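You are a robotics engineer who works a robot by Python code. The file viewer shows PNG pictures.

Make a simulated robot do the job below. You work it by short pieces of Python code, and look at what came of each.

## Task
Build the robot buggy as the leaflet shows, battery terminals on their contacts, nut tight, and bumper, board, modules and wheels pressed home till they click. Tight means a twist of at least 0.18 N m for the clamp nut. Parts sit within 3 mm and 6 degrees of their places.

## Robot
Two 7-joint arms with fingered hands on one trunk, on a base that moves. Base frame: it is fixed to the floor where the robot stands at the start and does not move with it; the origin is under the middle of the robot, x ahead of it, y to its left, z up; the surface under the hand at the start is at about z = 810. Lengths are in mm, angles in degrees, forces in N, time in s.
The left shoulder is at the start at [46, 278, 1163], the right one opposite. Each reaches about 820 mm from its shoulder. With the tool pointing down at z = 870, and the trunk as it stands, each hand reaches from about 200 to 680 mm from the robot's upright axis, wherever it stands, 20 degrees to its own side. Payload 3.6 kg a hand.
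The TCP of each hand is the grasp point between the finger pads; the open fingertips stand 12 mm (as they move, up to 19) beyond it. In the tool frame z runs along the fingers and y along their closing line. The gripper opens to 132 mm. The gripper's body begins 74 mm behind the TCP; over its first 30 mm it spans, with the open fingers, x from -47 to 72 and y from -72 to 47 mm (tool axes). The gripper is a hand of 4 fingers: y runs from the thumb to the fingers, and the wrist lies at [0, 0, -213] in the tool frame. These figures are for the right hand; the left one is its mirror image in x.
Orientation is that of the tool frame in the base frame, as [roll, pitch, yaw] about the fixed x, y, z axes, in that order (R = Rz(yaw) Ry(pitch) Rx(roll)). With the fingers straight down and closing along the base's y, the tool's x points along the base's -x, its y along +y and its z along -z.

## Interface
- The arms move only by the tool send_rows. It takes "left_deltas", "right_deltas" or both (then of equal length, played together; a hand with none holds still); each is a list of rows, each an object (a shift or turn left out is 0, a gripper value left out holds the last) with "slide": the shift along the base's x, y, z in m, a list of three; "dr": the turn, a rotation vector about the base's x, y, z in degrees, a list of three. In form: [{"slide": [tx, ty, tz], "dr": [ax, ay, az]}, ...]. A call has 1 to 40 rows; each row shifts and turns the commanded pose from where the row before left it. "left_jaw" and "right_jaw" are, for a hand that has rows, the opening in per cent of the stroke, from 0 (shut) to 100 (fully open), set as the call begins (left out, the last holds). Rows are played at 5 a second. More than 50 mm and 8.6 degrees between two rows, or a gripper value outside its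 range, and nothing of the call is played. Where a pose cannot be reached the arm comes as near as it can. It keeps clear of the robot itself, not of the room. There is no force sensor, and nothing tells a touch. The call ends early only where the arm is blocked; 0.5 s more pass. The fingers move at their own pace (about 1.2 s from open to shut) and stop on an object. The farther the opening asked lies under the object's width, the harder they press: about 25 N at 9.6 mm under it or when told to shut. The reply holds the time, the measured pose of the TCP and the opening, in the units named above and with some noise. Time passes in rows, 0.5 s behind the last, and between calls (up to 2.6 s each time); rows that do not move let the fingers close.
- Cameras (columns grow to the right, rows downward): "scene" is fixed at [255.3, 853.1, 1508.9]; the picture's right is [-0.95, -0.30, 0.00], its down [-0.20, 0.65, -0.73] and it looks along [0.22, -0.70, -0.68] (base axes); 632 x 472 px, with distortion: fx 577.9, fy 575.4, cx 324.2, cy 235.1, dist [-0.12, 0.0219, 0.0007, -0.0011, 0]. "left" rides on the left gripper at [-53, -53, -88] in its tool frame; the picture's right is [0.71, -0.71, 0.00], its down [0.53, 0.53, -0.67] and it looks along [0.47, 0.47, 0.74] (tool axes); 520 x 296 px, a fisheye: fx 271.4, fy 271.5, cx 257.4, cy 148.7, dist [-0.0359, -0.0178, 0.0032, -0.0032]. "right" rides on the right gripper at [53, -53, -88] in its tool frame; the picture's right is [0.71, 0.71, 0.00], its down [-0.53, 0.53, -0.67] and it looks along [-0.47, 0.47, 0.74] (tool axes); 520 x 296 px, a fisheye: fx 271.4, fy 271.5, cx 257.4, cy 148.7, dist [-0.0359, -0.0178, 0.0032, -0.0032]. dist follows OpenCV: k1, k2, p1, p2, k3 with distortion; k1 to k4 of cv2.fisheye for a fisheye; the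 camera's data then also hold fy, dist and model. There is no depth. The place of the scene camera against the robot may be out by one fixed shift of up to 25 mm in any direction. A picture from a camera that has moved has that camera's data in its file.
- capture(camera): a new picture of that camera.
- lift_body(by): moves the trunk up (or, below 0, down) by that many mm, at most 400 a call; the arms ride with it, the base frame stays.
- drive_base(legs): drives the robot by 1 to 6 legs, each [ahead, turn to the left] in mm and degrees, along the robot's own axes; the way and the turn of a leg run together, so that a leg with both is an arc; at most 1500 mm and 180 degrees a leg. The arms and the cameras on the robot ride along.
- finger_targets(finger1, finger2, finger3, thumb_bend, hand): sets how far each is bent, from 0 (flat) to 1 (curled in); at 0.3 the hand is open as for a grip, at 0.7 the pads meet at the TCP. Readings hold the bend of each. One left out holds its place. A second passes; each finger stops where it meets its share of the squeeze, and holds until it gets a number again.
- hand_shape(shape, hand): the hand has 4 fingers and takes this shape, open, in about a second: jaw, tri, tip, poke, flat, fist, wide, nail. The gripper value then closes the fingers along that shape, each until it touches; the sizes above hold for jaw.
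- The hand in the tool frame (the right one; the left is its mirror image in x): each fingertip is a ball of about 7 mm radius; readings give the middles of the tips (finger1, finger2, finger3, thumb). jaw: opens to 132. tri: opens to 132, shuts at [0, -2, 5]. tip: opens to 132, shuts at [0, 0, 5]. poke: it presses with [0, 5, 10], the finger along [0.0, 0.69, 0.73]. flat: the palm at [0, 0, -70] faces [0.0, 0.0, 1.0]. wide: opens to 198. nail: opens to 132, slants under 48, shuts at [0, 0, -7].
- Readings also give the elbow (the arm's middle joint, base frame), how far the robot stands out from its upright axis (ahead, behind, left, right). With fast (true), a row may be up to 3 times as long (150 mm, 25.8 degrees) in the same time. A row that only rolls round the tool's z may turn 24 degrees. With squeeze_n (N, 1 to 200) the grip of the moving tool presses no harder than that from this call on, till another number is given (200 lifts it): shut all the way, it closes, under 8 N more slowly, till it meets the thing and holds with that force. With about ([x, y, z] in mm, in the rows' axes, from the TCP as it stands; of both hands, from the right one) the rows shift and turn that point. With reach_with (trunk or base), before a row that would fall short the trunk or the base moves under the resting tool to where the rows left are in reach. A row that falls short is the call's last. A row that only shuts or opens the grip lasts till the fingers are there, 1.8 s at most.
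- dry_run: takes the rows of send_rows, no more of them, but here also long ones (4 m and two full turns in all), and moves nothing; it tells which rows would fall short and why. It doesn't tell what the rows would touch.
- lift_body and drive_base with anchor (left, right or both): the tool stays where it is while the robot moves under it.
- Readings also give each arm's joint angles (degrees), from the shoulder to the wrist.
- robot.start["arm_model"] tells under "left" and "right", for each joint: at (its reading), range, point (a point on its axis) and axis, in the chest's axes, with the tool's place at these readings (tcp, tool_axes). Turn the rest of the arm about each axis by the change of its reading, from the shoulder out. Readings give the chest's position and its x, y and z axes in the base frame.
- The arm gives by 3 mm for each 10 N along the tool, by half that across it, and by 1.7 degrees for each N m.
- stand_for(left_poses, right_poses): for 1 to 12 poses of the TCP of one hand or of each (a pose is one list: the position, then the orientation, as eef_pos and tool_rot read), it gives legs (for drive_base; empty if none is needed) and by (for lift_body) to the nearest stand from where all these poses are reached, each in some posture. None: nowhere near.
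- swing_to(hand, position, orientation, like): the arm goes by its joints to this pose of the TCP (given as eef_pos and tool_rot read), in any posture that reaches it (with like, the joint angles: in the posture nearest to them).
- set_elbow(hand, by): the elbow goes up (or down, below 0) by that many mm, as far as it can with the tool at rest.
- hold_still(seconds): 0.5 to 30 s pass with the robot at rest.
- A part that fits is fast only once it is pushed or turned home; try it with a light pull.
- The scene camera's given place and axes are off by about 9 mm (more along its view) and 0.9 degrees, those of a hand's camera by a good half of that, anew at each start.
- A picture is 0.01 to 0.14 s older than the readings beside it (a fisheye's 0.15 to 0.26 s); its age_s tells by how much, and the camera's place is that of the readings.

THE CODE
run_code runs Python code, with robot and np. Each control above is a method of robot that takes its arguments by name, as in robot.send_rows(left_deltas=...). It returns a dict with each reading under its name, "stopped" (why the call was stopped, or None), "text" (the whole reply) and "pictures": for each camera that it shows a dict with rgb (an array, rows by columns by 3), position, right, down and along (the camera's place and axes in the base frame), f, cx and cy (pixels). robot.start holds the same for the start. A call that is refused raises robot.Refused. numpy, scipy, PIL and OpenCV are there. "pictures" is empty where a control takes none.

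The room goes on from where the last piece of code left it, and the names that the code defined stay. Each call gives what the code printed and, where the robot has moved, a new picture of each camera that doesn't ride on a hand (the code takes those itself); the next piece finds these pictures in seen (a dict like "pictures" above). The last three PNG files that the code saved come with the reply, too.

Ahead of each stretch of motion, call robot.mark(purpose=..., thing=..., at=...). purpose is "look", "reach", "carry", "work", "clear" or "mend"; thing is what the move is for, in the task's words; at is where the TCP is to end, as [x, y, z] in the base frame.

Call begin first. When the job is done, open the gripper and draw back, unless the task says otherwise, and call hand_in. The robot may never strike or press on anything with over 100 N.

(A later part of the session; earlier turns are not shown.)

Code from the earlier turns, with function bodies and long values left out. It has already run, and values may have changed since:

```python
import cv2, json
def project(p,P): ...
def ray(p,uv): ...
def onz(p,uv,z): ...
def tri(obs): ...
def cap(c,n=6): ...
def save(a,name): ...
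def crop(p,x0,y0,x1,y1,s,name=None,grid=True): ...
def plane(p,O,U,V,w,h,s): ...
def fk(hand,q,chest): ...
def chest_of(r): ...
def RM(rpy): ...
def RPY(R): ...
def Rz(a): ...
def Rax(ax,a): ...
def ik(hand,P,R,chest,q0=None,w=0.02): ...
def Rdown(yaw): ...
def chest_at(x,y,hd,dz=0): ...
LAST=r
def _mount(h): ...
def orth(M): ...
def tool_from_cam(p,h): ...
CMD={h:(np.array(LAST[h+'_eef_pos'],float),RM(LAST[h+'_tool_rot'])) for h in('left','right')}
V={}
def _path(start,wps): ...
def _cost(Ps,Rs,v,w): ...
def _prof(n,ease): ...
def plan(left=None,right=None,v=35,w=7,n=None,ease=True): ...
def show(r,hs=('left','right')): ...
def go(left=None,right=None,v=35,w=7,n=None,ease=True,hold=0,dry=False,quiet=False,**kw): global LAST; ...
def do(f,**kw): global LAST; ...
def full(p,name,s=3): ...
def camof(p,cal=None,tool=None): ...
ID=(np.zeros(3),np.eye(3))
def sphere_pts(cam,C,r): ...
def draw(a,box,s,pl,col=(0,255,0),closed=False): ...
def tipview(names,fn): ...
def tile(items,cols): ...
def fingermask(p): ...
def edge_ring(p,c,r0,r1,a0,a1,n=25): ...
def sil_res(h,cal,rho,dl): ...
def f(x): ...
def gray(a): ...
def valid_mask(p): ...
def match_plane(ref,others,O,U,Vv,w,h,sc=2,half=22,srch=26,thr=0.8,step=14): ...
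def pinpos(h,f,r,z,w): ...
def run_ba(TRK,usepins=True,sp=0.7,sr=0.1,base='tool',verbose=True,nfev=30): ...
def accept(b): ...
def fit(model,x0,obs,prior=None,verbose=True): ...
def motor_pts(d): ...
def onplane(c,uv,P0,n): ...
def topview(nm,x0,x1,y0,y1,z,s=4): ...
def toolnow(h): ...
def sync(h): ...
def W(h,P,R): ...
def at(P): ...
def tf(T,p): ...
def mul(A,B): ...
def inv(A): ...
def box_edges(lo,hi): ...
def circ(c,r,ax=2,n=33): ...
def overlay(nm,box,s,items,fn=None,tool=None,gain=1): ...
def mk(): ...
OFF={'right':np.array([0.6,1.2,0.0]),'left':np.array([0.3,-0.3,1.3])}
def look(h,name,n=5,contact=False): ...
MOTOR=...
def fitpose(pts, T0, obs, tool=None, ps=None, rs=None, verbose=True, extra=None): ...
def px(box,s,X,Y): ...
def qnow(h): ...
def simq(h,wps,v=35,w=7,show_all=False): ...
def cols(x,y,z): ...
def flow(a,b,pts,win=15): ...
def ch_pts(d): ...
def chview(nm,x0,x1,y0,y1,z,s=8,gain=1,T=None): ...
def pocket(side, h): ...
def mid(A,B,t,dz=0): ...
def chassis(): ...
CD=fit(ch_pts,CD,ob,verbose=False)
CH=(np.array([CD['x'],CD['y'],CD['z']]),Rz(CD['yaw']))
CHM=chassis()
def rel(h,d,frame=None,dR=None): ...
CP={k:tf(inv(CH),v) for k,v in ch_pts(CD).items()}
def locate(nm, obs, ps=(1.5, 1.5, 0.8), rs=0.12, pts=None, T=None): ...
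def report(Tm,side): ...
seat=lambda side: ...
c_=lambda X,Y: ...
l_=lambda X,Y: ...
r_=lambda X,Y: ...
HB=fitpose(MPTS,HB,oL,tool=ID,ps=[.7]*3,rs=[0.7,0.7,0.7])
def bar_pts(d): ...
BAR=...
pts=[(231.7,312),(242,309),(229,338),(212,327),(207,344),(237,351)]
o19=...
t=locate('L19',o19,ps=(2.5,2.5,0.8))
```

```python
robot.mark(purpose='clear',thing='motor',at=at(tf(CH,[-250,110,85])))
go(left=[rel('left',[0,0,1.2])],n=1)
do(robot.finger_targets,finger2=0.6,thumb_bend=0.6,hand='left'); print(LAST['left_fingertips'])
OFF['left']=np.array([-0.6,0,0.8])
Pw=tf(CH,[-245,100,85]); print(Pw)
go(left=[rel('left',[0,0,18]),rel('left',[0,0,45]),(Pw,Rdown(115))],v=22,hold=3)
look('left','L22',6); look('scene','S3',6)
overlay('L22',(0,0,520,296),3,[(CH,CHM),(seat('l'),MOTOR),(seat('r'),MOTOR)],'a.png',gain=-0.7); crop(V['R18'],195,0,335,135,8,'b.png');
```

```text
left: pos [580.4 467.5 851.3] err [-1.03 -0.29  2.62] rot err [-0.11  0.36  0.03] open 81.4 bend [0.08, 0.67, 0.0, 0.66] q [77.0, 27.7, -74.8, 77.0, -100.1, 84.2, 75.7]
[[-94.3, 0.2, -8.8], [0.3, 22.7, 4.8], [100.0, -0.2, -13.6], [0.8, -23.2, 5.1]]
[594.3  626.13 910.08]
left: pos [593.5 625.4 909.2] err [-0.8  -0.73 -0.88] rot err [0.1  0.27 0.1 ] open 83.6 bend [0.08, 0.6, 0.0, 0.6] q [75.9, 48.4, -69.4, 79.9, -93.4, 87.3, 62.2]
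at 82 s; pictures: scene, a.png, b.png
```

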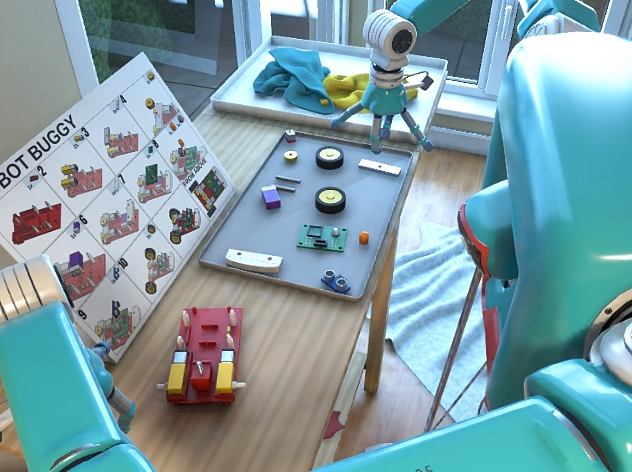

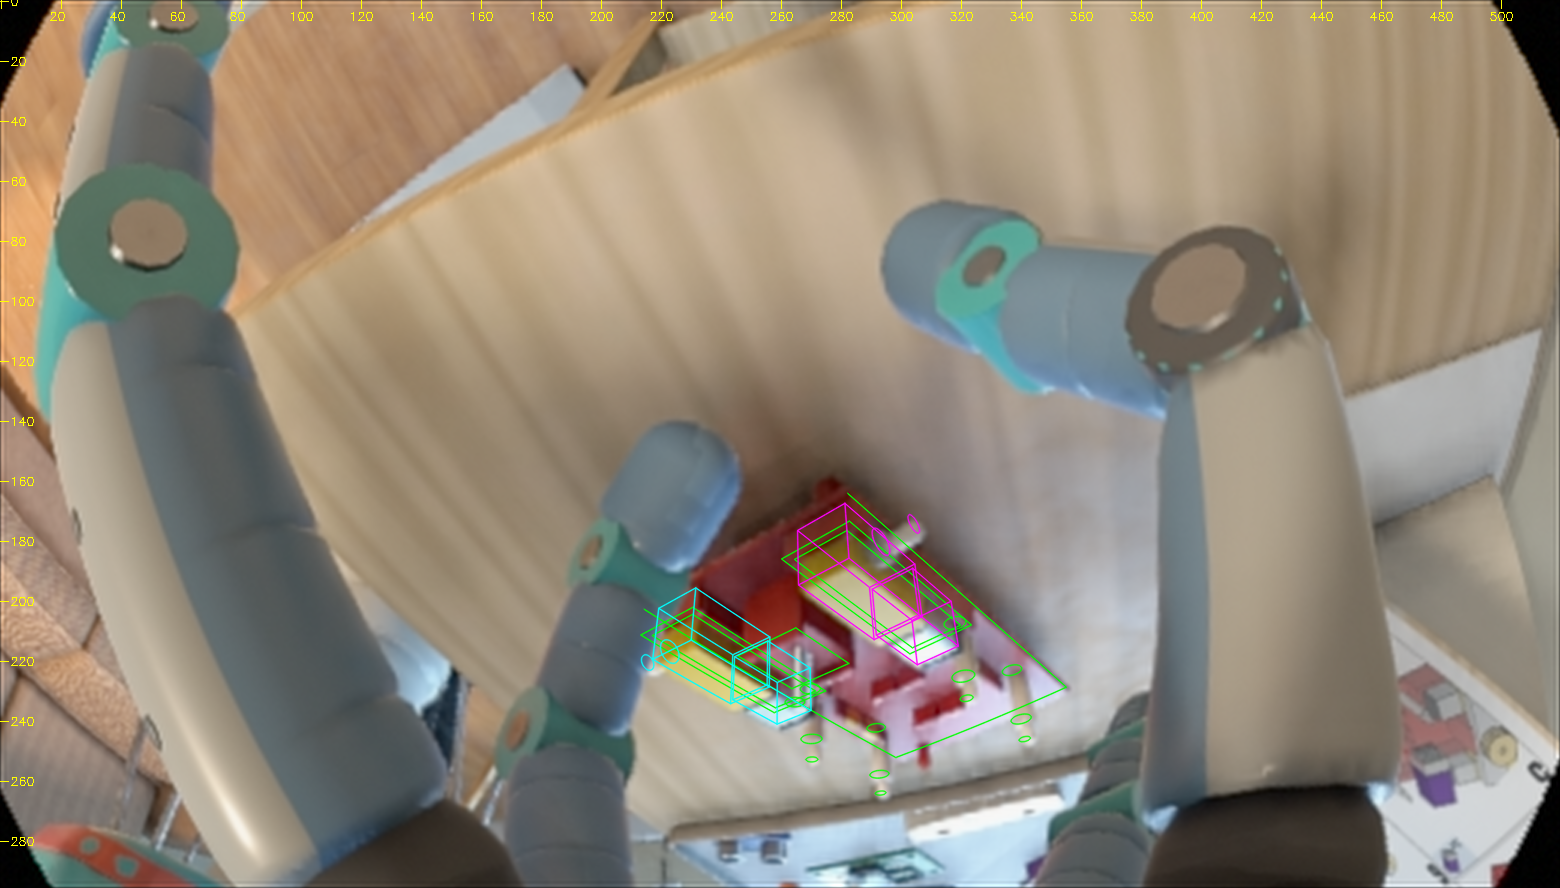

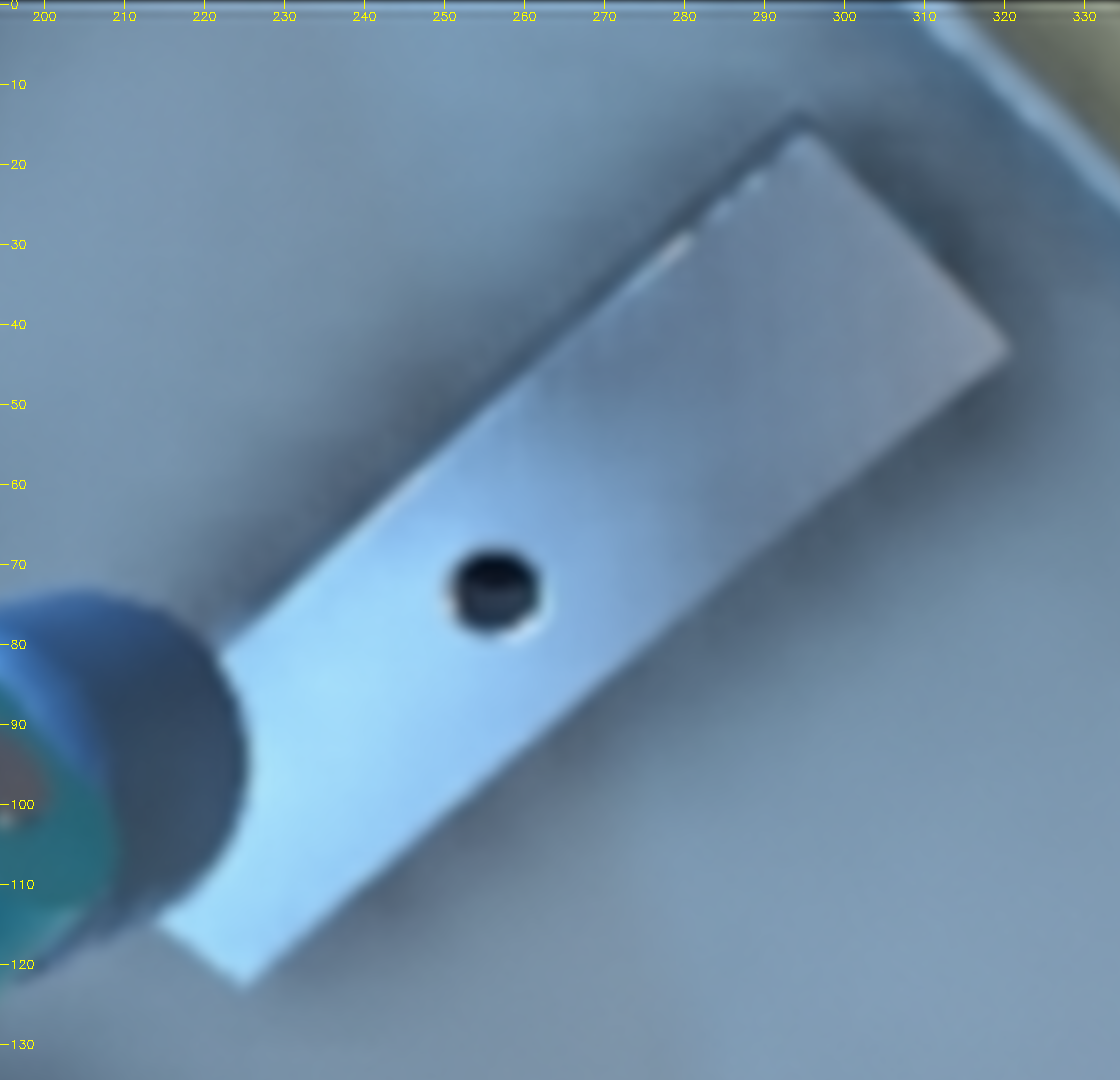

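```python
crop(V['S3'],150,300,255,412,9,'b.png')
c_=lambda X,Y: px((195,0),8,X,Y)
obar=[('S1','h',(379.3,166)),('S1','a',(361.7,158)),('S1','b',(357.2,164.7)),('S1','c',(397.7,173.8)),('S1','d',(401,168.3)),('S1','bb',(357.5,167)),('S1','cb',(397.5,175.8)),
 ('R11','h',(167,16.7)),('R11','a',(126.3,63.2)),('R11','b',(155,78)),('R12','h',(127,52.3)),('R12','a',(87.5,112.5)),('R12','b',(124.3,130.3)),('R18','h',c_(496,593)),('R18','b',c_(245,994)),('R18','c',c_(1014,349)),('R18','d',c_(803,128))]
BAR=fit(bar_pts,BAR,obar); TBAR=(np.array([BAR['x'],BAR['y'],BAR['z']]),Rz(BAR['yaw']))
W2,e=tri([(camof(V['R18']),(176,179.5)),(camof(V['S1']),(329.4,153.3)),(camof(V['R0']),(156.5,40.8))]); print('wheel2 hub top',W2,e)
W1,e=tri([(camof(V['S1']),(329.8,195.7)),(camof(V['R0']),(243.3,74))]); print('wheel1 hub top',W1,e)
NUT,e=tri([(camof(V['R18']),(157,217)),(camof(V['S3']),(290.2,154.3)),(camof(V['R0']),(140.3,81.3))]); print('nut top',NUT,e)
robot.mark(purpose='reach',thing='clamp bar',at=at(TBAR[0]))
do(robot.hand_shape,shape='nail',hand='right'); print(LAST['right_fingertips'],LAST['right_opening'])
Rb=Rdown(BAR['yaw']-19)
go(right=[W('right',TBAR[0]+[0,0,30],Rb)],v=15,hold=5,right_jaw=26); print(LAST['right_fingertips'],LAST['right_opening'])
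look('right','R19'); tipview(['R19'],'a.png')
save(np.hstack([topview('R18',370,620,-190,30,826,4),topview('S3',370,620,-190,30,826,4)]),'c.png')
```

```text
x=446.44±0.20 y=-78.74±0.13 z=821.63±0.39 yaw=-3.64±0.24 L=81.58±0.42 W=22.47±0.33 T=4.54±1.23
res [('S1', 'h', [0.2, 0.4]), ('S1', 'a', [0.3, 0.8]), ('S1', 'b', [1.0, 0.1]), ('S1', 'c', [-0.0, 0.5]), ('S1', 'd', [-0.0, -0.2]), ('S1', 'bb', [0.6, -0.4]), ('S1', 'cb', [-0.0, 0.4]), ('R11', 'h', [0.8, -0.3]), ('R11', 'a', [0.4, -0.3]), ('R11', 'b', [0.7, -0.0]), ('R12', 'h', [-0.2, 0.4]), ('R12', 'a', [-0.5, 0.6]), ('R12', 'b', [-0.1, 1.1]), ('R18', 'h', [-0.5, -0.3]), ('R18', 'b', [-0.3, -0.9]), ('R18', 'c', [-0.3, 0.1]), ('R18', 'd', [0.2, -0.2])]
wheel2 hub top [547.96 -71.46 834.26] [array([-0.2,  0. ]), array([0.3, 0.2]), array([-0.2,  0.3])]
wheel1 hub top [504.96  56.22 833.16] [array([0.2, 0.1]), array([-0.2,  0.2])]
nut top [625.99 -54.63 825.51] [array([-0.3,  0.2]), array([-0. ,  0.1]), array([ 0.2, -0.1])]
[[92.4, -0.4, -6.4], [0.2, 71.6, 6.3], [-96.1, -0.6, -9.4], [0.2, -70.0, 6.5]] 125.0
right: pos [446.7 -79.7 854.1] err [0.86 0.24 2.47] rot err [0.02 0.32 0.24] open 34.7 bend [0.09, 0.66, 0.05, 0.52] q [24.0, 99.8, -46.3, 130.4, 81.9, -64.8, -15.2]
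[[91.5, -0.1, -5.2], [-0.1, 21.6, -8.3], [-96.2, -0.3, -9.7], [0.3, -25.8, -7.5]] 34.7
at 85 s; pictures: scene, b.png, a.png, c.png
```

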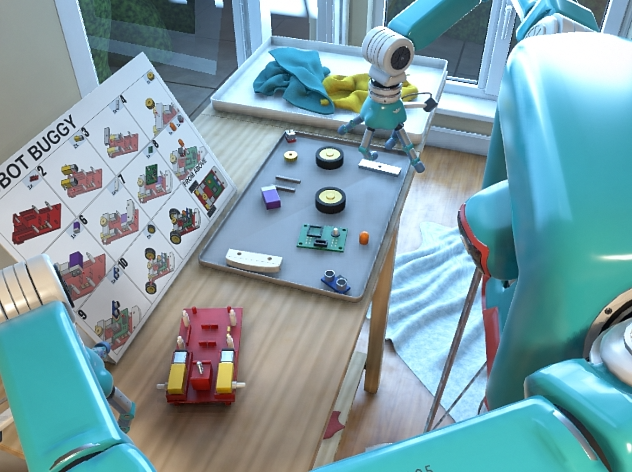

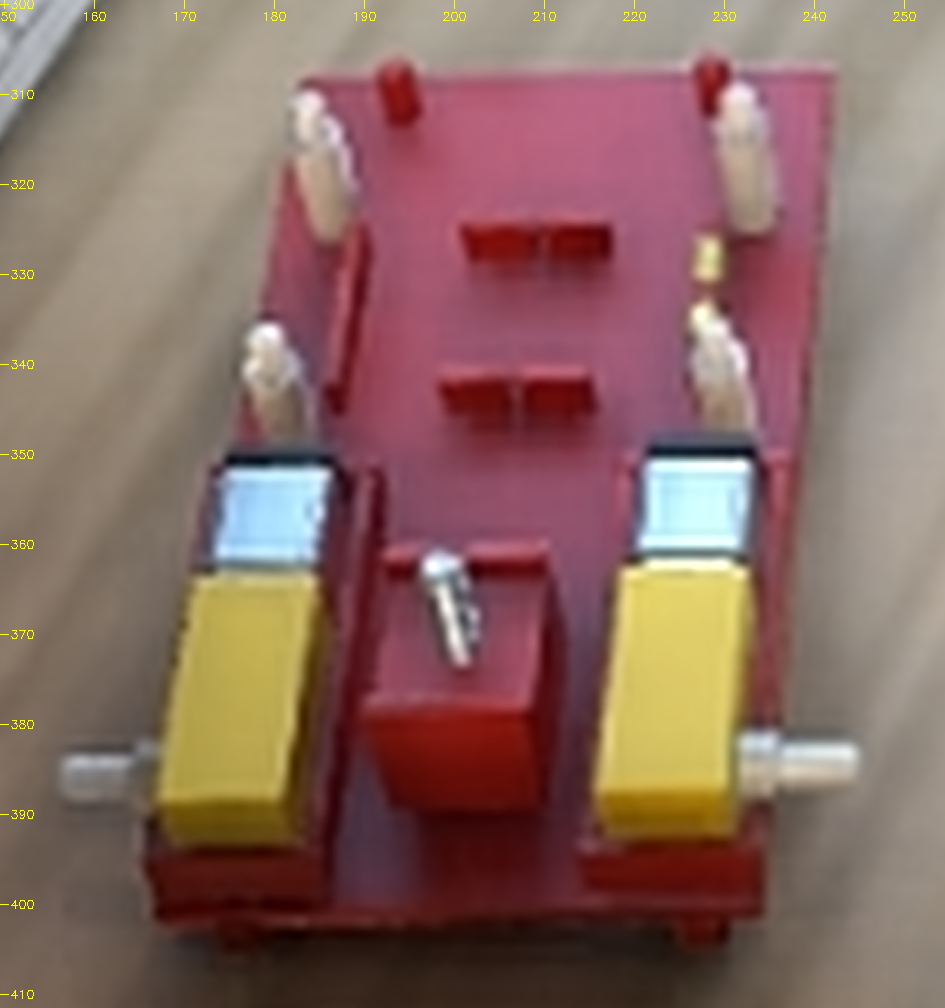

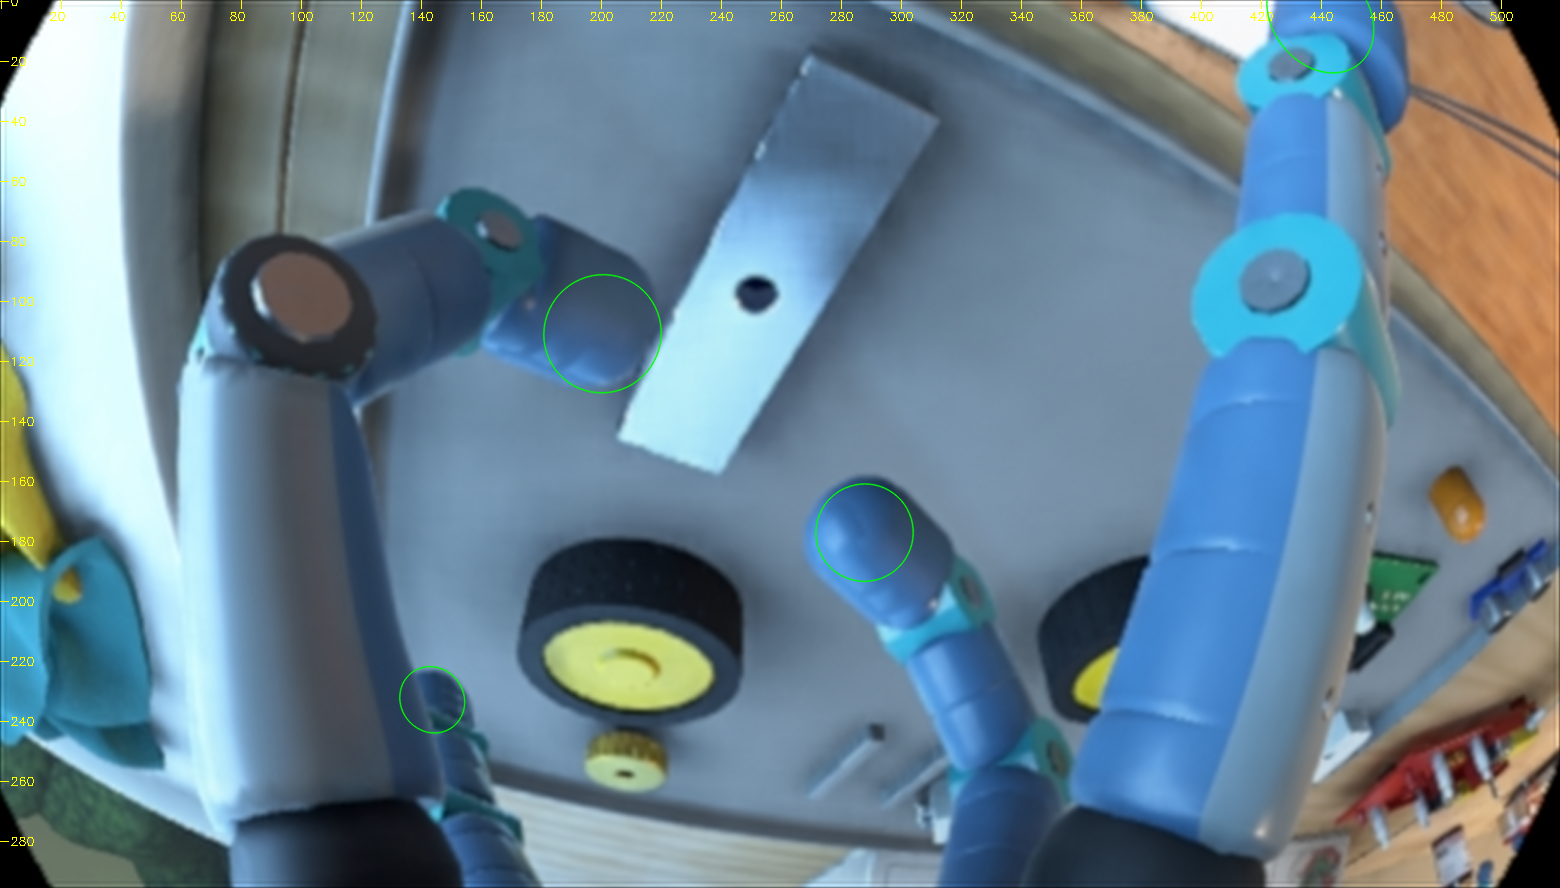

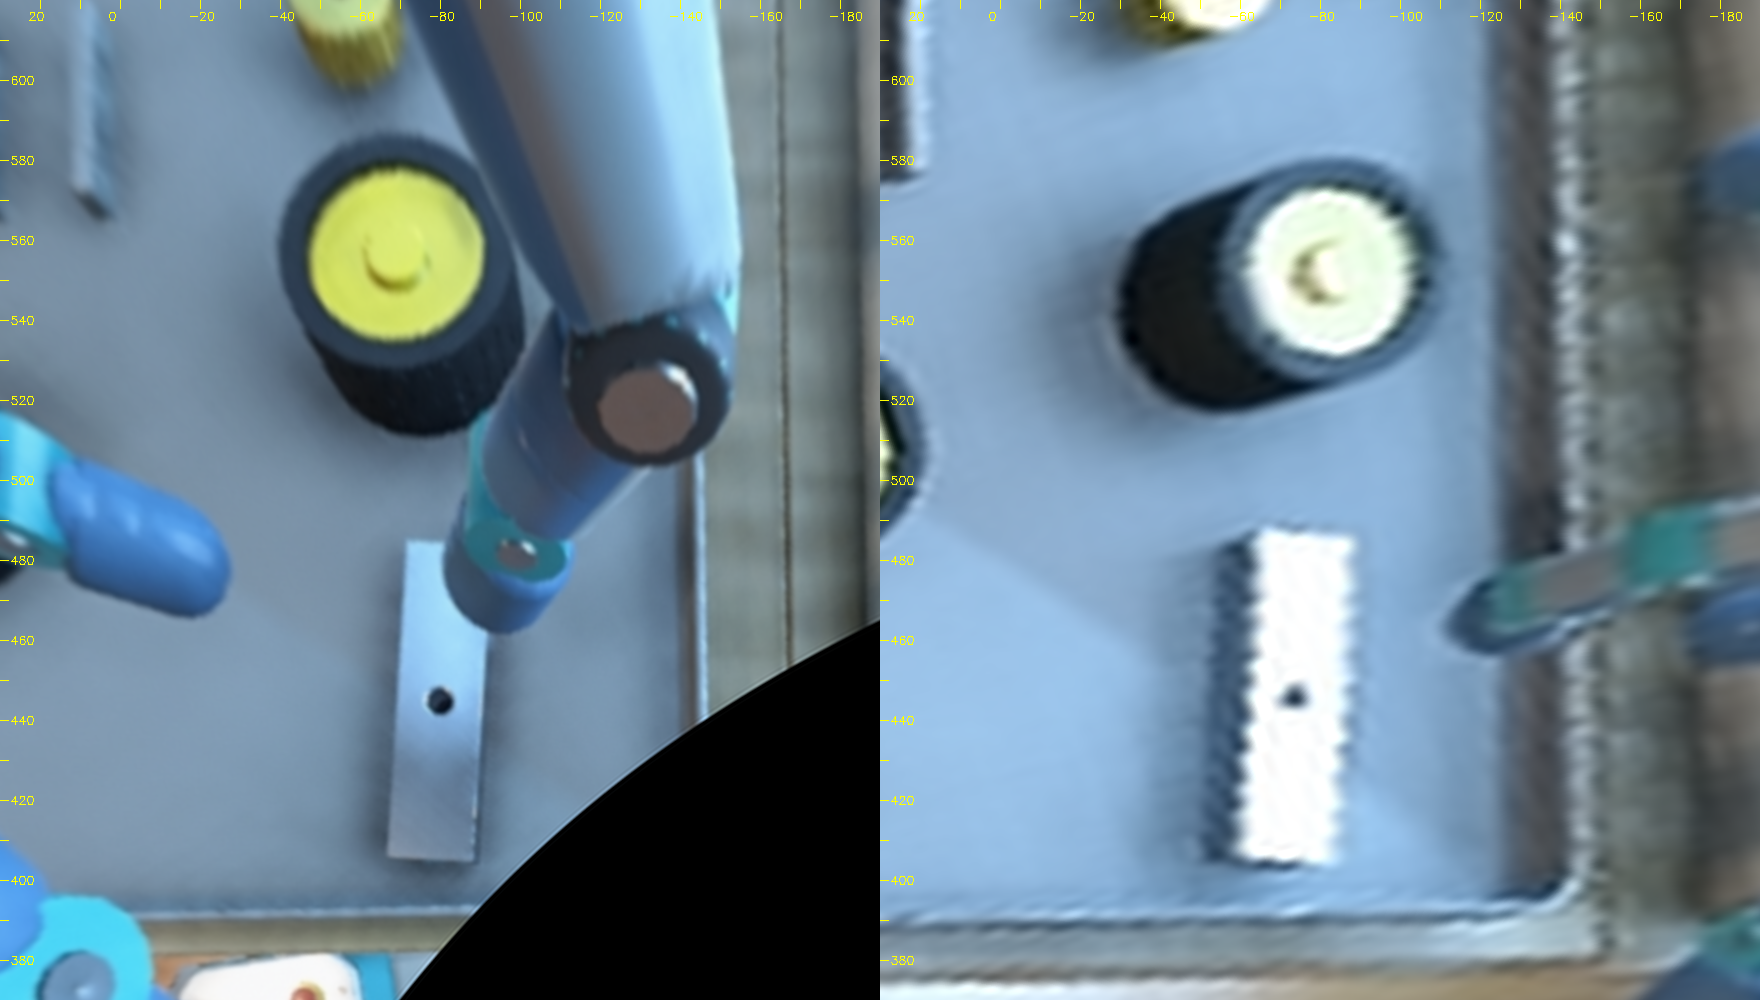

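```python
Rb=Rdown(BAR['yaw']-15)
go(right=[W('right',np.r_[TBAR[0][:2],815.0]+Rb@[0,1.2,0],Rb)],v=9,hold=3); print(LAST['right_fingertips'])
p=look('right','R20'); print(p['camtool'][0]-p['cmd'])
BARM=box_edges((-40.8,-11.2,-5),(40.8,11.2,0))+[circ((0,0,0),3.5)]
overlay('R20',(0,0,520,296),3,[(TBAR,BARM)],'a.png');
```

```text
right: pos [448.3 -78.7 816. ] err [2.07 0.11 1.  ] rot err [0.06 0.19 0.14] open 35.6 bend [0.1, 0.64, 0.05, 0.53] q [24.8, 95.5, -52.2, 128.0, 75.8, -62.6, -17.5]
[[90.6, 0.4, -4.6], [0.2, 24.2, -7.2], [-96.7, -0.5, -9.1], [0.2, -23.7, -7.2]]
[0.68 1.35 0.54]
at 87 s; pictures: scene, a.png
```

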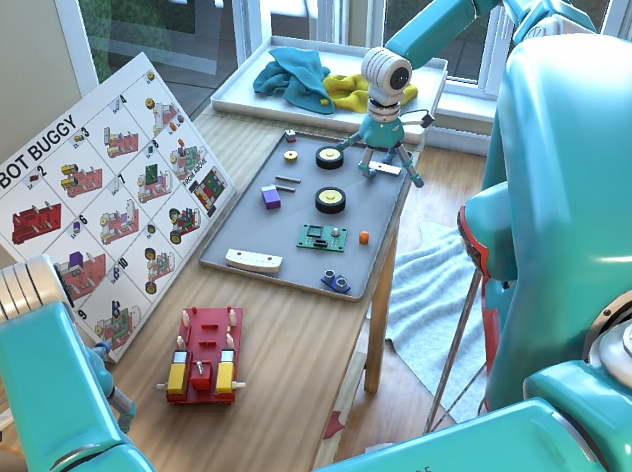

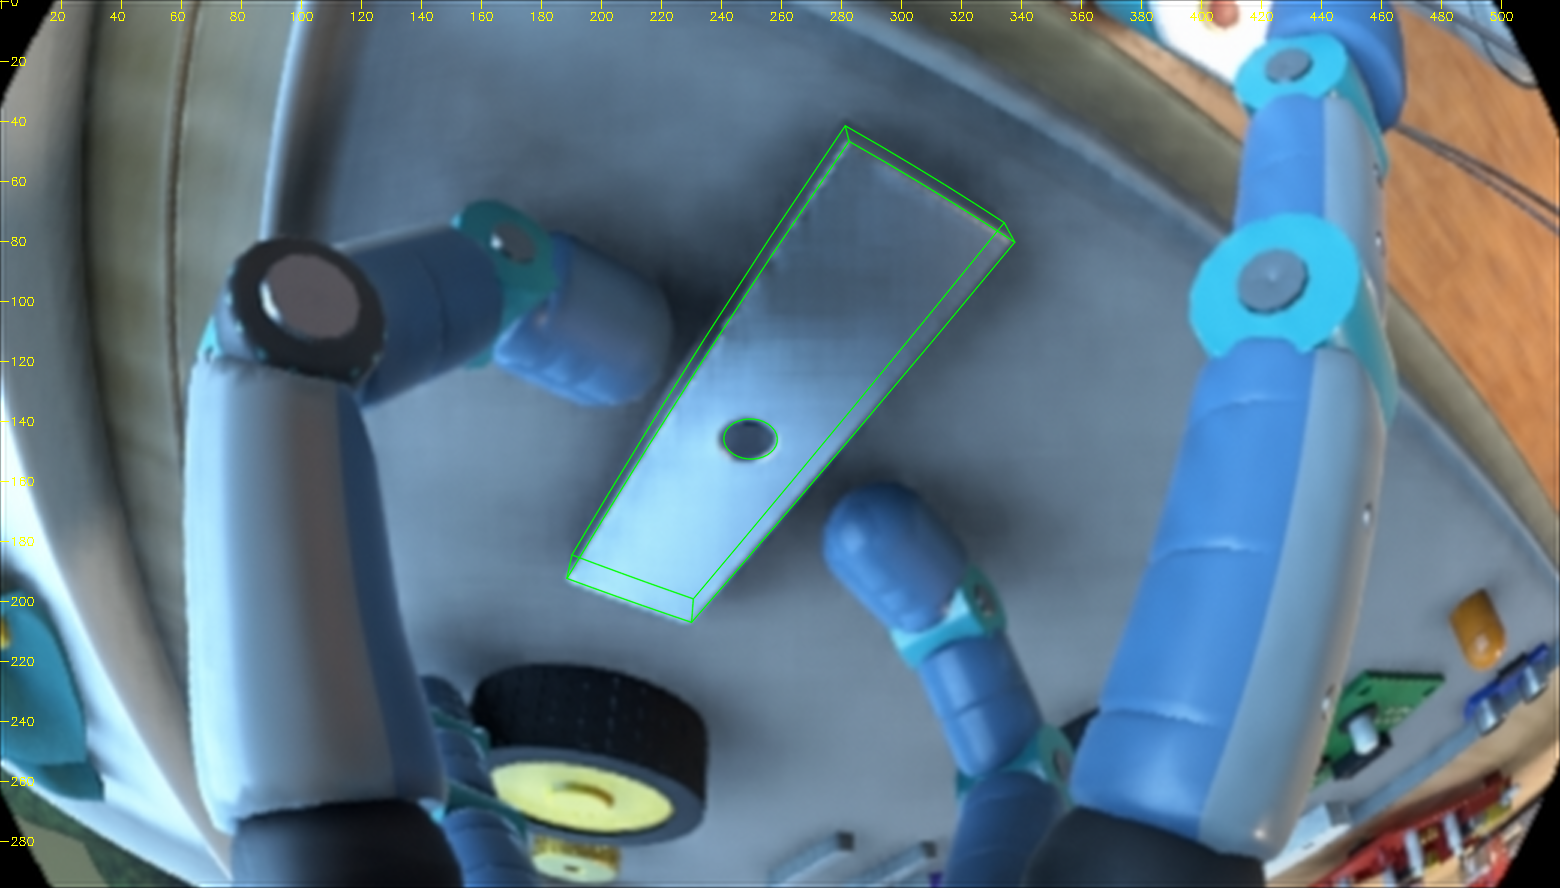

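```python
go(right=[rel('right',[0,0,-2.5])],n=1,hold=1); print(LAST['right_fingertips'],toolnow('right')[0]-CMD['right'][0])
go(right=[CMD['right']],n=1,hold=2,right_jaw=0,squeeze_n=6); print(LAST['right_fingertips'])
look('right','R21',contact=True); overlay('R21',(130,20,370,230),6,[(TBAR,BARM)],'a.png');
```

```text
right: pos [446.7 -77.1 812.8] err [0.47 1.71 0.3 ] rot err [0.03 0.09 0.14] open 35.6 bend [0.1, 0.64, 0.05, 0.53] q [24.6, 95.2, -52.3, 128.0, 75.4, -62.4, -17.4]
[[90.6, 0.4, -4.6], [0.2, 24.2, -7.2], [-96.7, -0.5, -9.1], [0.2, -23.7, -7.2]] [ 0.18  2.18 -0.08]
right: pos [446.4 -76.8 813.2] err [0.17 2.01 0.7 ] rot err [0.13 0.06 0.14] open 19.9 bend [0.05, 0.7, 0.05, 0.57] q [24.6, 95.2, -52.3, 128.0, 75.4, -62.5, -17.3]
[[95.7, -0.6, -9.5], [-0.2, 15.8, -7.4], [-96.7, -0.5, -9.1], [0.0, -16.8, -6.6]]
at 89 s; pictures: scene, a.png
```

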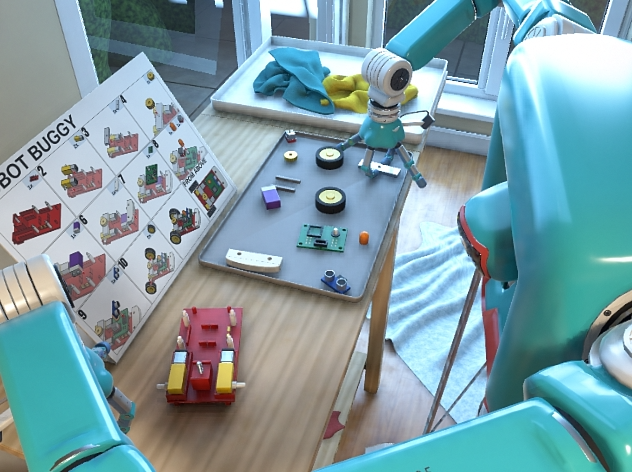

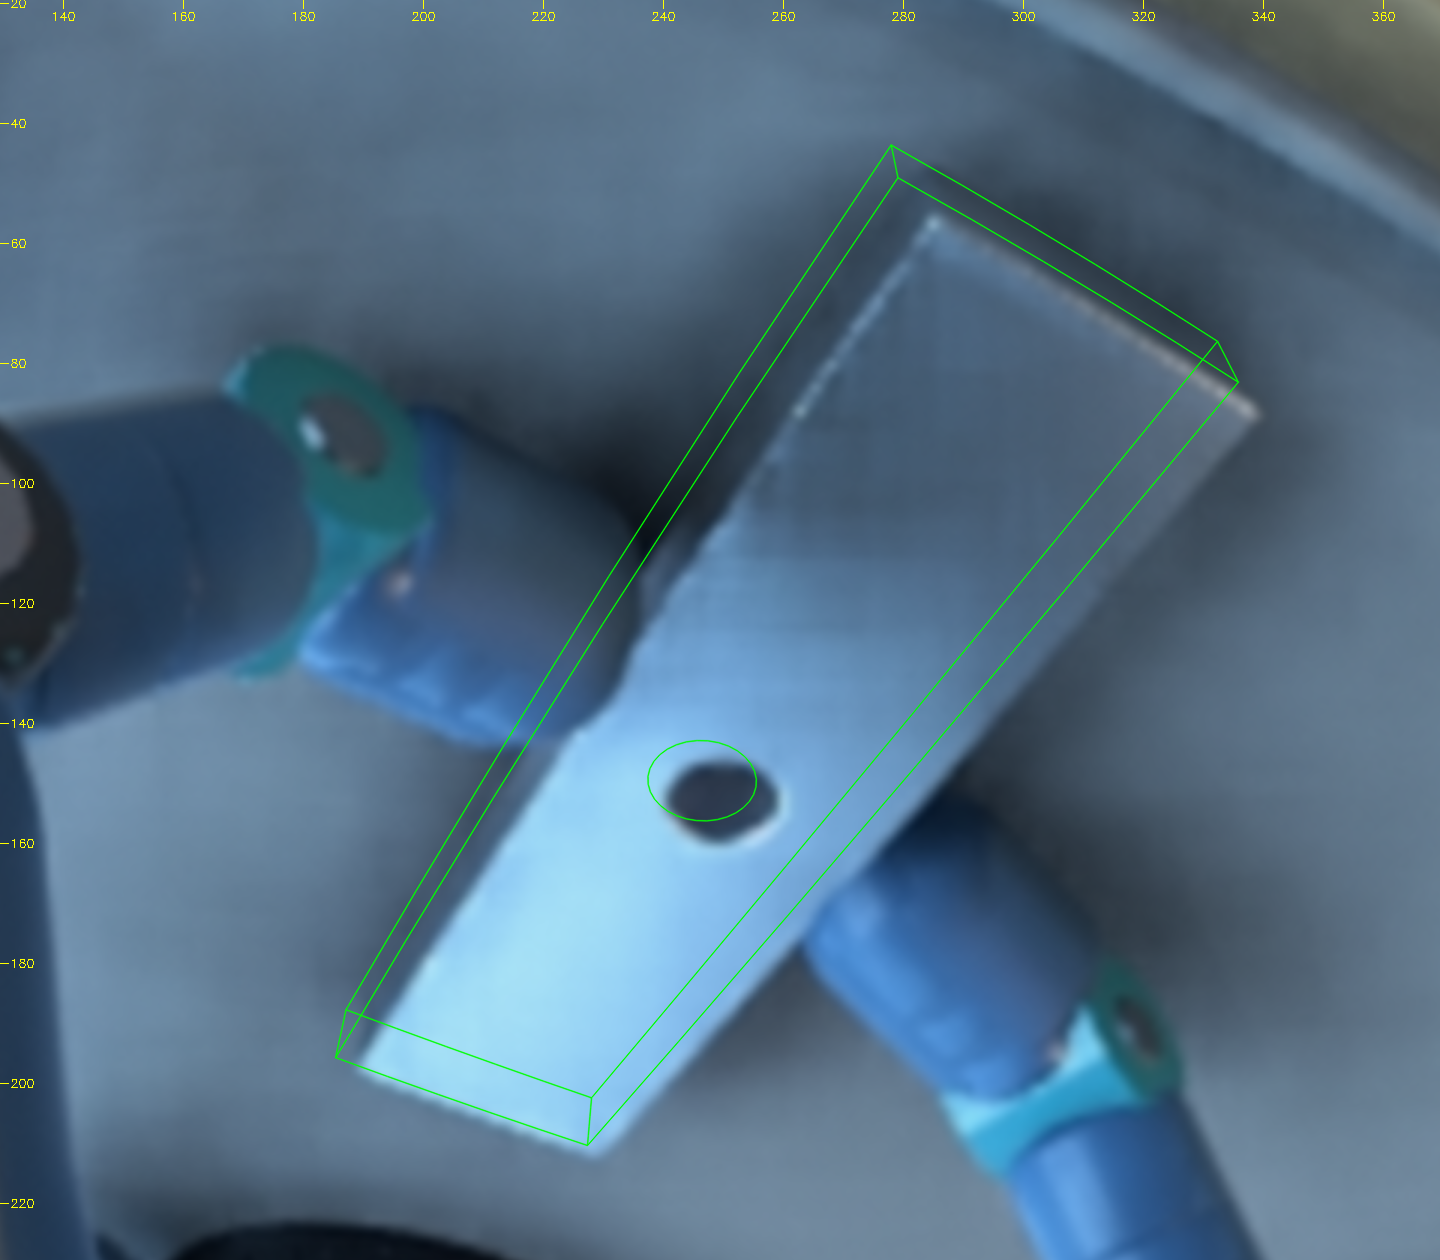

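```python
robot.mark(purpose='carry',thing='clamp bar',at=at(tf(CH,[-128,0,50])))
go(right=[rel('right',[0,0,16])],v=8,ease=False,squeeze_n=10,quiet=True)
go(right=[rel('right',[8,30,45])],v=20,hold=3); print(LAST['right_fingertips'])
look('right','R22'); overlay('R22',(150,20,370,230),6,[],'a.png');
```

```text
right: pos [456.  -48.8 875.1] err [1.77 0.01 1.6 ] rot err [0.16 0.16 0.14] open 19.4 bend [0.28, 0.71, 0.28, 0.57] q [32.0, 96.5, -47.2, 132.7, 83.7, -71.3, -14.1]
[[75.3, 0.2, 3.4], [0.2, 15.6, -6.6], [-75.6, 0.0, 4.8], [0.0, -16.8, -6.6]]
at 92 s; pictures: scene, a.png
```

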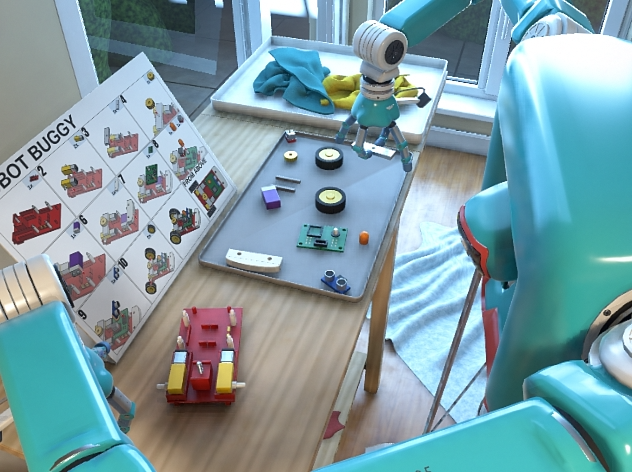

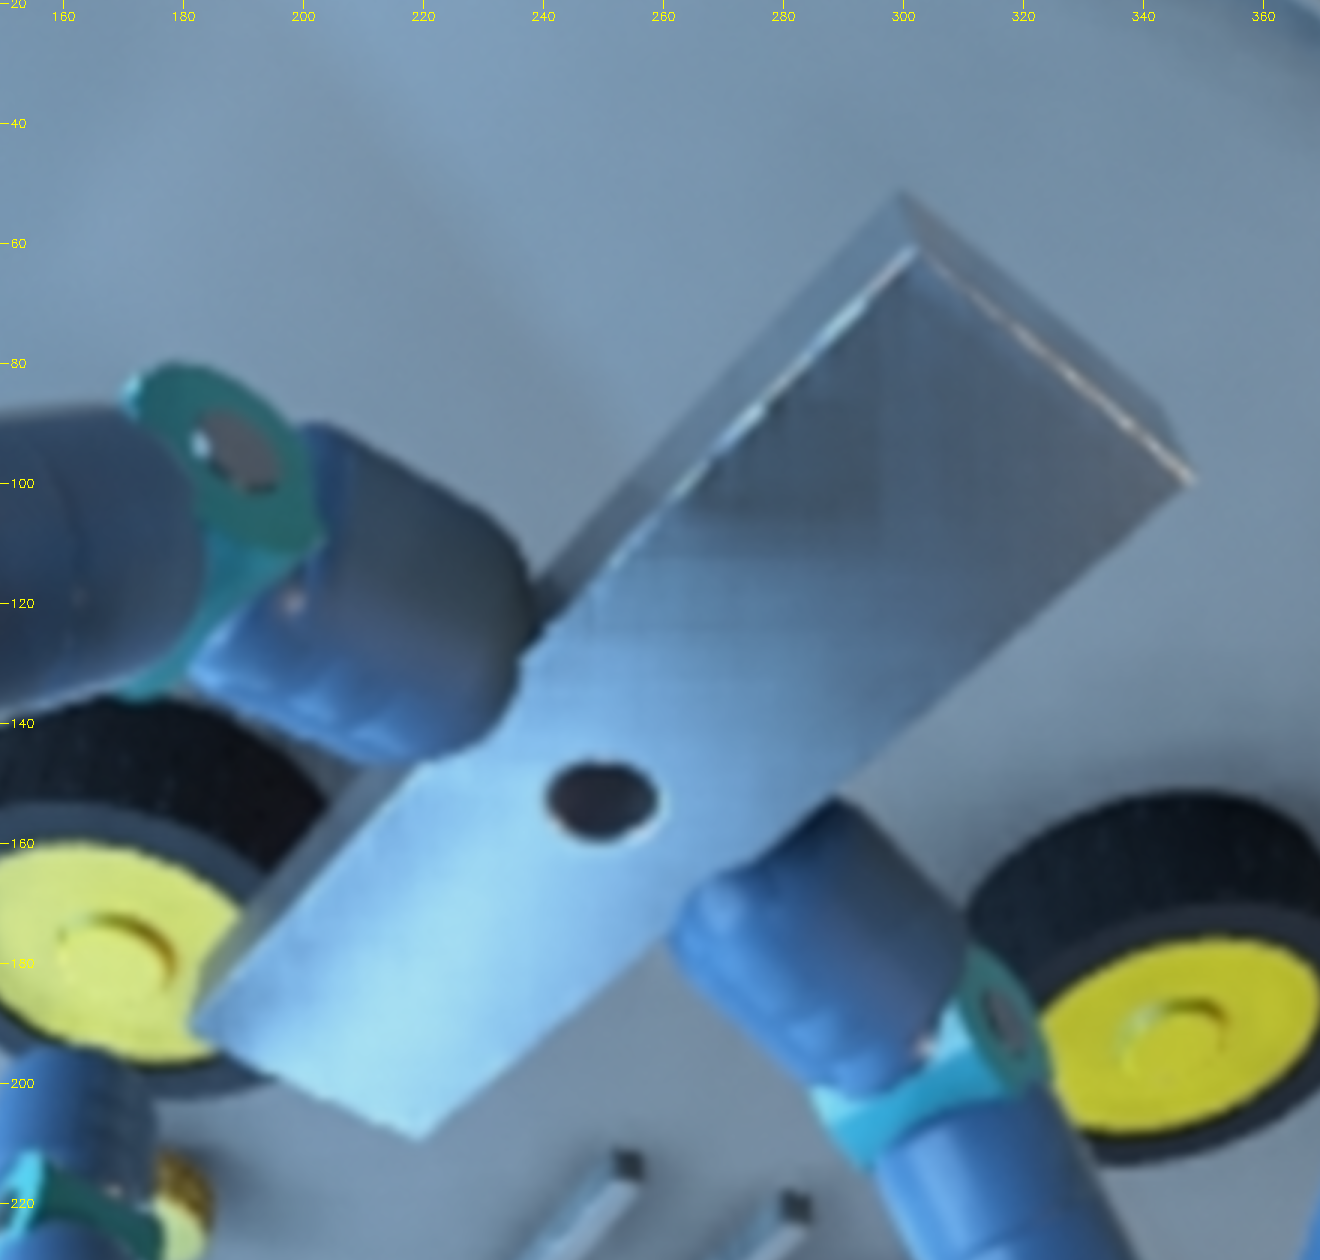

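```python
c_=lambda X,Y: px((150,20),6,X,Y)
def barh(d):
    P=bar_pts(dict(d,x=0,y=0,z=0,yaw=0)); P['db']=P['d']-[0,0,d['T']]; P['ab']=P['a']-[0,0,d['T']]; return P
BP=barh(dict(BAR,T=7.0))
ob22=[('R22','h',c_(603,801)),('R22','a',c_(187,1030)),('R22','b',c_(420,1143)),('R22','c',c_(1199,484)),('R22','d',c_(912,250)),('R22','db',c_(902,186),1.5),('R22','cb',c_(1158,402),1.5)]
HBAR=fitpose(BP,(np.array([0,0,-9.]),np.diag([-1.,1,-1])),ob22,tool=ID); print(HBAR[0])
BARM=box_edges((-40.8,-11.2,-7),(40.8,11.2,0))+[circ((0,0,0),3.5)]
# chassis now, from the scene camera and the left camera
pts=[(231.7,312),(242,309),(184,313),(212,327),(207,344),(199,366),(170,401),(232,401),(193,311)]
d=flow('S1','S3',pts,9)-np.array(pts); print(d)
zs=[30,0,30,5,5,35,0,0,5]; cS=camof(V['S1'])
P3=[tf(inv(CH),onz(cS,p_,CH[0][2]+z_)) for p_,z_ in zip(pts,zs)]
CH1=fitpose({},CH,[('S3',P_,np.array(p_)+d_,0.2) for P_,p_,d_ in zip(P3,pts,d)],ps=[5,5,.01],rs=[.01,.01,5]); print(CH1[0]-CH[0])
CH0=CH; CH=CH1
def bar_at(h): return mul(CH,(np.array([CD['st'],0,h]),Rz(90)))  # h: top face above the plate
Th=mul(bar_at(41.2+7+12),inv(HBAR)); print(Th[0],RPY(Th[1]))
wr=[W('right',*mid(CMD['right'],Th,0.5,35)),W('right',*mid(CMD['right'],Th,0.88,22)),W('right',*Th)]
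simq('right',wr); go(right=wr,dry=True);
```

```text
d [-0.57 -0.11 -0.38  0.25  1.04 -7.29] +- [0.29 0.4  0.63 1.34 0.63 0.34]
res [('h', [0.5, 0.3]), ('a', [-0.8, 0.2]), ('b', [0.4, -0.6]), ('c', [-0.4, -0.0]), ('d', [0.1, -0.7]), ('db', [-1.0, 1.3]), ('cb', [1.5, 3.1])]
[-0.57 -0.11 -9.38]
[[  -0.27   -0.66]
 [  -0.24   -0.68]
 [   1.45    2.67]
 [ -18.82    1.04]
 [  -6.99   36.42]
 [-183.51  125.82]
 [  -3.61   16.79]
 [  -0.12   -0.73]
 [  -0.1    -0.38]]
d [-0.5   2.06  0.   -0.    0.   -1.34] +- [0.32 0.4  0.01 0.01 0.01 0.3 ]
res [(0, [-0.6, 2.2]), (1, [-0.1, 2.3]), (2, [-2.3, -2.0]), (3, [17.9, 0.2]), (4, [5.5, -35.2]), (5, [180.8, -124.5]), (6, [0.5, -16.0]), (7, [-3.1, 2.8]), (8, [-0.3, 1.1])]
[-0.5   2.06  0.  ]
[544.42 484.11 875.89] [ 179.69    1.02 -167.79]
right end q [ 85.  -5. -66.  48.  73. -88. -27.] worst 0.0 min [ 33.  -5. -66.  48.  73. -99. -27.] max [ 85.  94. -47. 134.  82. -74.   4.] elbow [ 441.  209. 1101.]
18 rows; every row is in reach
right fingertips at the last pose, as now bent (base frame): [[471.0, 467.0, 871.0], [541.0, 498.0, 884.0], [618.0, 499.0, 874.0], [548.0, 467.0, 883.0]]
at 92 s; pictures: scene
```

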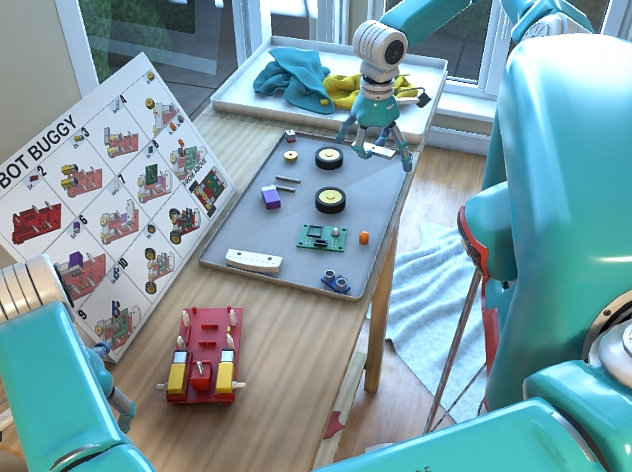

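```python
def tmatch(a,b,pts,half=5,srch=4,up=4,guess=None):
    out=[]
    for i,(u,v) in enumerate(pts):
        g=(u,v) if guess is None else guess[i]
        A=crop(V[a],u-half,v-half,u+half,v+half,up,grid=False).astype(np.float32); m=half+srch
        B=crop(V[b],g[0]-m,g[1]-m,g[0]+m,g[1]+m,up,grid=False).astype(np.float32)
        cc=cv2.matchTemplate(B,A,cv2.TM_CCOEFF_NORMED); j,i_=np.unravel_index(cc.argmax(),cc.shape); dx=dy=0
        if 0<i_<cc.shape[1]-1 and 0<j<cc.shape[0]-1:
            dx=0.5*(cc[j,i_-1]-cc[j,i_+1])/(cc[j,i_-1]-2*cc[j,i_]+cc[j,i_+1]); dy=0.5*(cc[j-1,i_]-cc[j+1,i_])/(cc[j-1,i_]-2*cc[j,i_]+cc[j+1,i_])
        out.append([g[0]+(i_+dx)/up-srch,g[1]+(j+dy)/up-srch,cc.max()])
    return np.array(out)
def track_scene(a,Ta,b,pts,zs,Tg=None,srch=4):
    cS=camof(V[a]); P3=[tf(inv(Ta),onz(cS,p_,Ta[0][2]+z_)) for p_,z_ in zip(pts,zs)]; Tg=Ta if Tg is None else Tg
    m=tmatch(a,b,pts,srch=srch,guess=project(cS,tf(Tg,P3))); print(np.c_[m[:,:2]-np.array(pts),m[:,2]].round(2).tolist())
    T=fitpose({},Tg,[(b,P_,q[:2],0.15) for P_,q in zip(P3,m) if q[2]>0.88],ps=[9,9,.001],rs=[.001,.001,9],verbose=False)
    print('chassis',T[0],RPY(T[1])[2],'stud moved',tf(T,CP['stud'])-tf(Ta,CP['stud'])); return T
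pts=[(231.7,312),(242,309),(184,313),(212,327),(207,344),(199,366),(174,403),(229,403),(193,311)]
CH=track_scene('S1',CH0,'S3',pts,zs)
BP=barh(dict(BAR,T=8.0)); HBAR=fitpose(BP,HBAR,ob22,tool=ID); BARM=box_edges((-40.8,-11.2,-8),(40.8,11.2,0))+[circ((0,0,0),3.5)]
Th=mul(bar_at(41.2+8+10),inv(HBAR)); print(Th[0],RPY(Th[1]))
wr=[W('right',*mid(CMD['right'],Th,0.5,35)),W('right',*mid(CMD['right'],Th,0.88,22)),W('right',*Th)]
go(right=wr,hold=4,v=40); print(LAST['right_fingertips'])
look('right','R23',8); look('left','L23',8); Tb=mul(V['R23']['tool'],HBAR)
overlay('R23',(120,0,420,260),5,[(CH,CHM),(Tb,BARM)],'a.png',gain=-0.7); overlay('L23',(190,150,370,290),8,[(CH,CHM),(Tb,BARM)],'b.png',gain=-0.8);
```

```text
[[-0.24, -0.64, 0.98], [-0.4, -0.63, 0.96], [-0.06, -0.47, 0.82], [0.23, -0.92, 0.97], [-0.16, -0.85, 0.97], [-0.45, -0.89, 0.89], [-0.81, -1.03, 0.86], [-0.18, 0.84, 0.79], [-0.09, -0.58, 0.96]]
chassis [588.79 360.39 825.08] -69.29648876570218 stud moved [ 1.08 -1.08  0.  ]
d [-0.04  0.07  0.07 -0.22 -0.02  0.04] +- [0.27 0.39 0.61 1.28 0.59 0.34]
res [('h', [0.6, 0.3]), ('a', [-0.7, 0.2]), ('b', [0.4, -0.5]), ('c', [-0.4, 0.1]), ('d', [0.1, -0.6]), ('db', [-1.3, 0.3]), ('cb', [0.8, 2.0])]
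[543.18 479.82 874.96] [ 179.91    1.01 -166.54]
right: pos [544.3 480.7 874.3] err [ 1.72  2.08 -0.66] rot err [ 0.01  0.01 -0.26] open 19.3 bend [0.28, 0.71, 0.28, 0.57] q [84.0, -4.5, -64.7, 48.3, 71.5, -89.2, -27.8]
[[75.3, 0.2, 3.4], [-0.9, 14.7, -7.4], [-75.6, 0.0, 4.8], [0.0, -16.8, -6.6]]
at 96 s; pictures: scene, a.png, b.png
```

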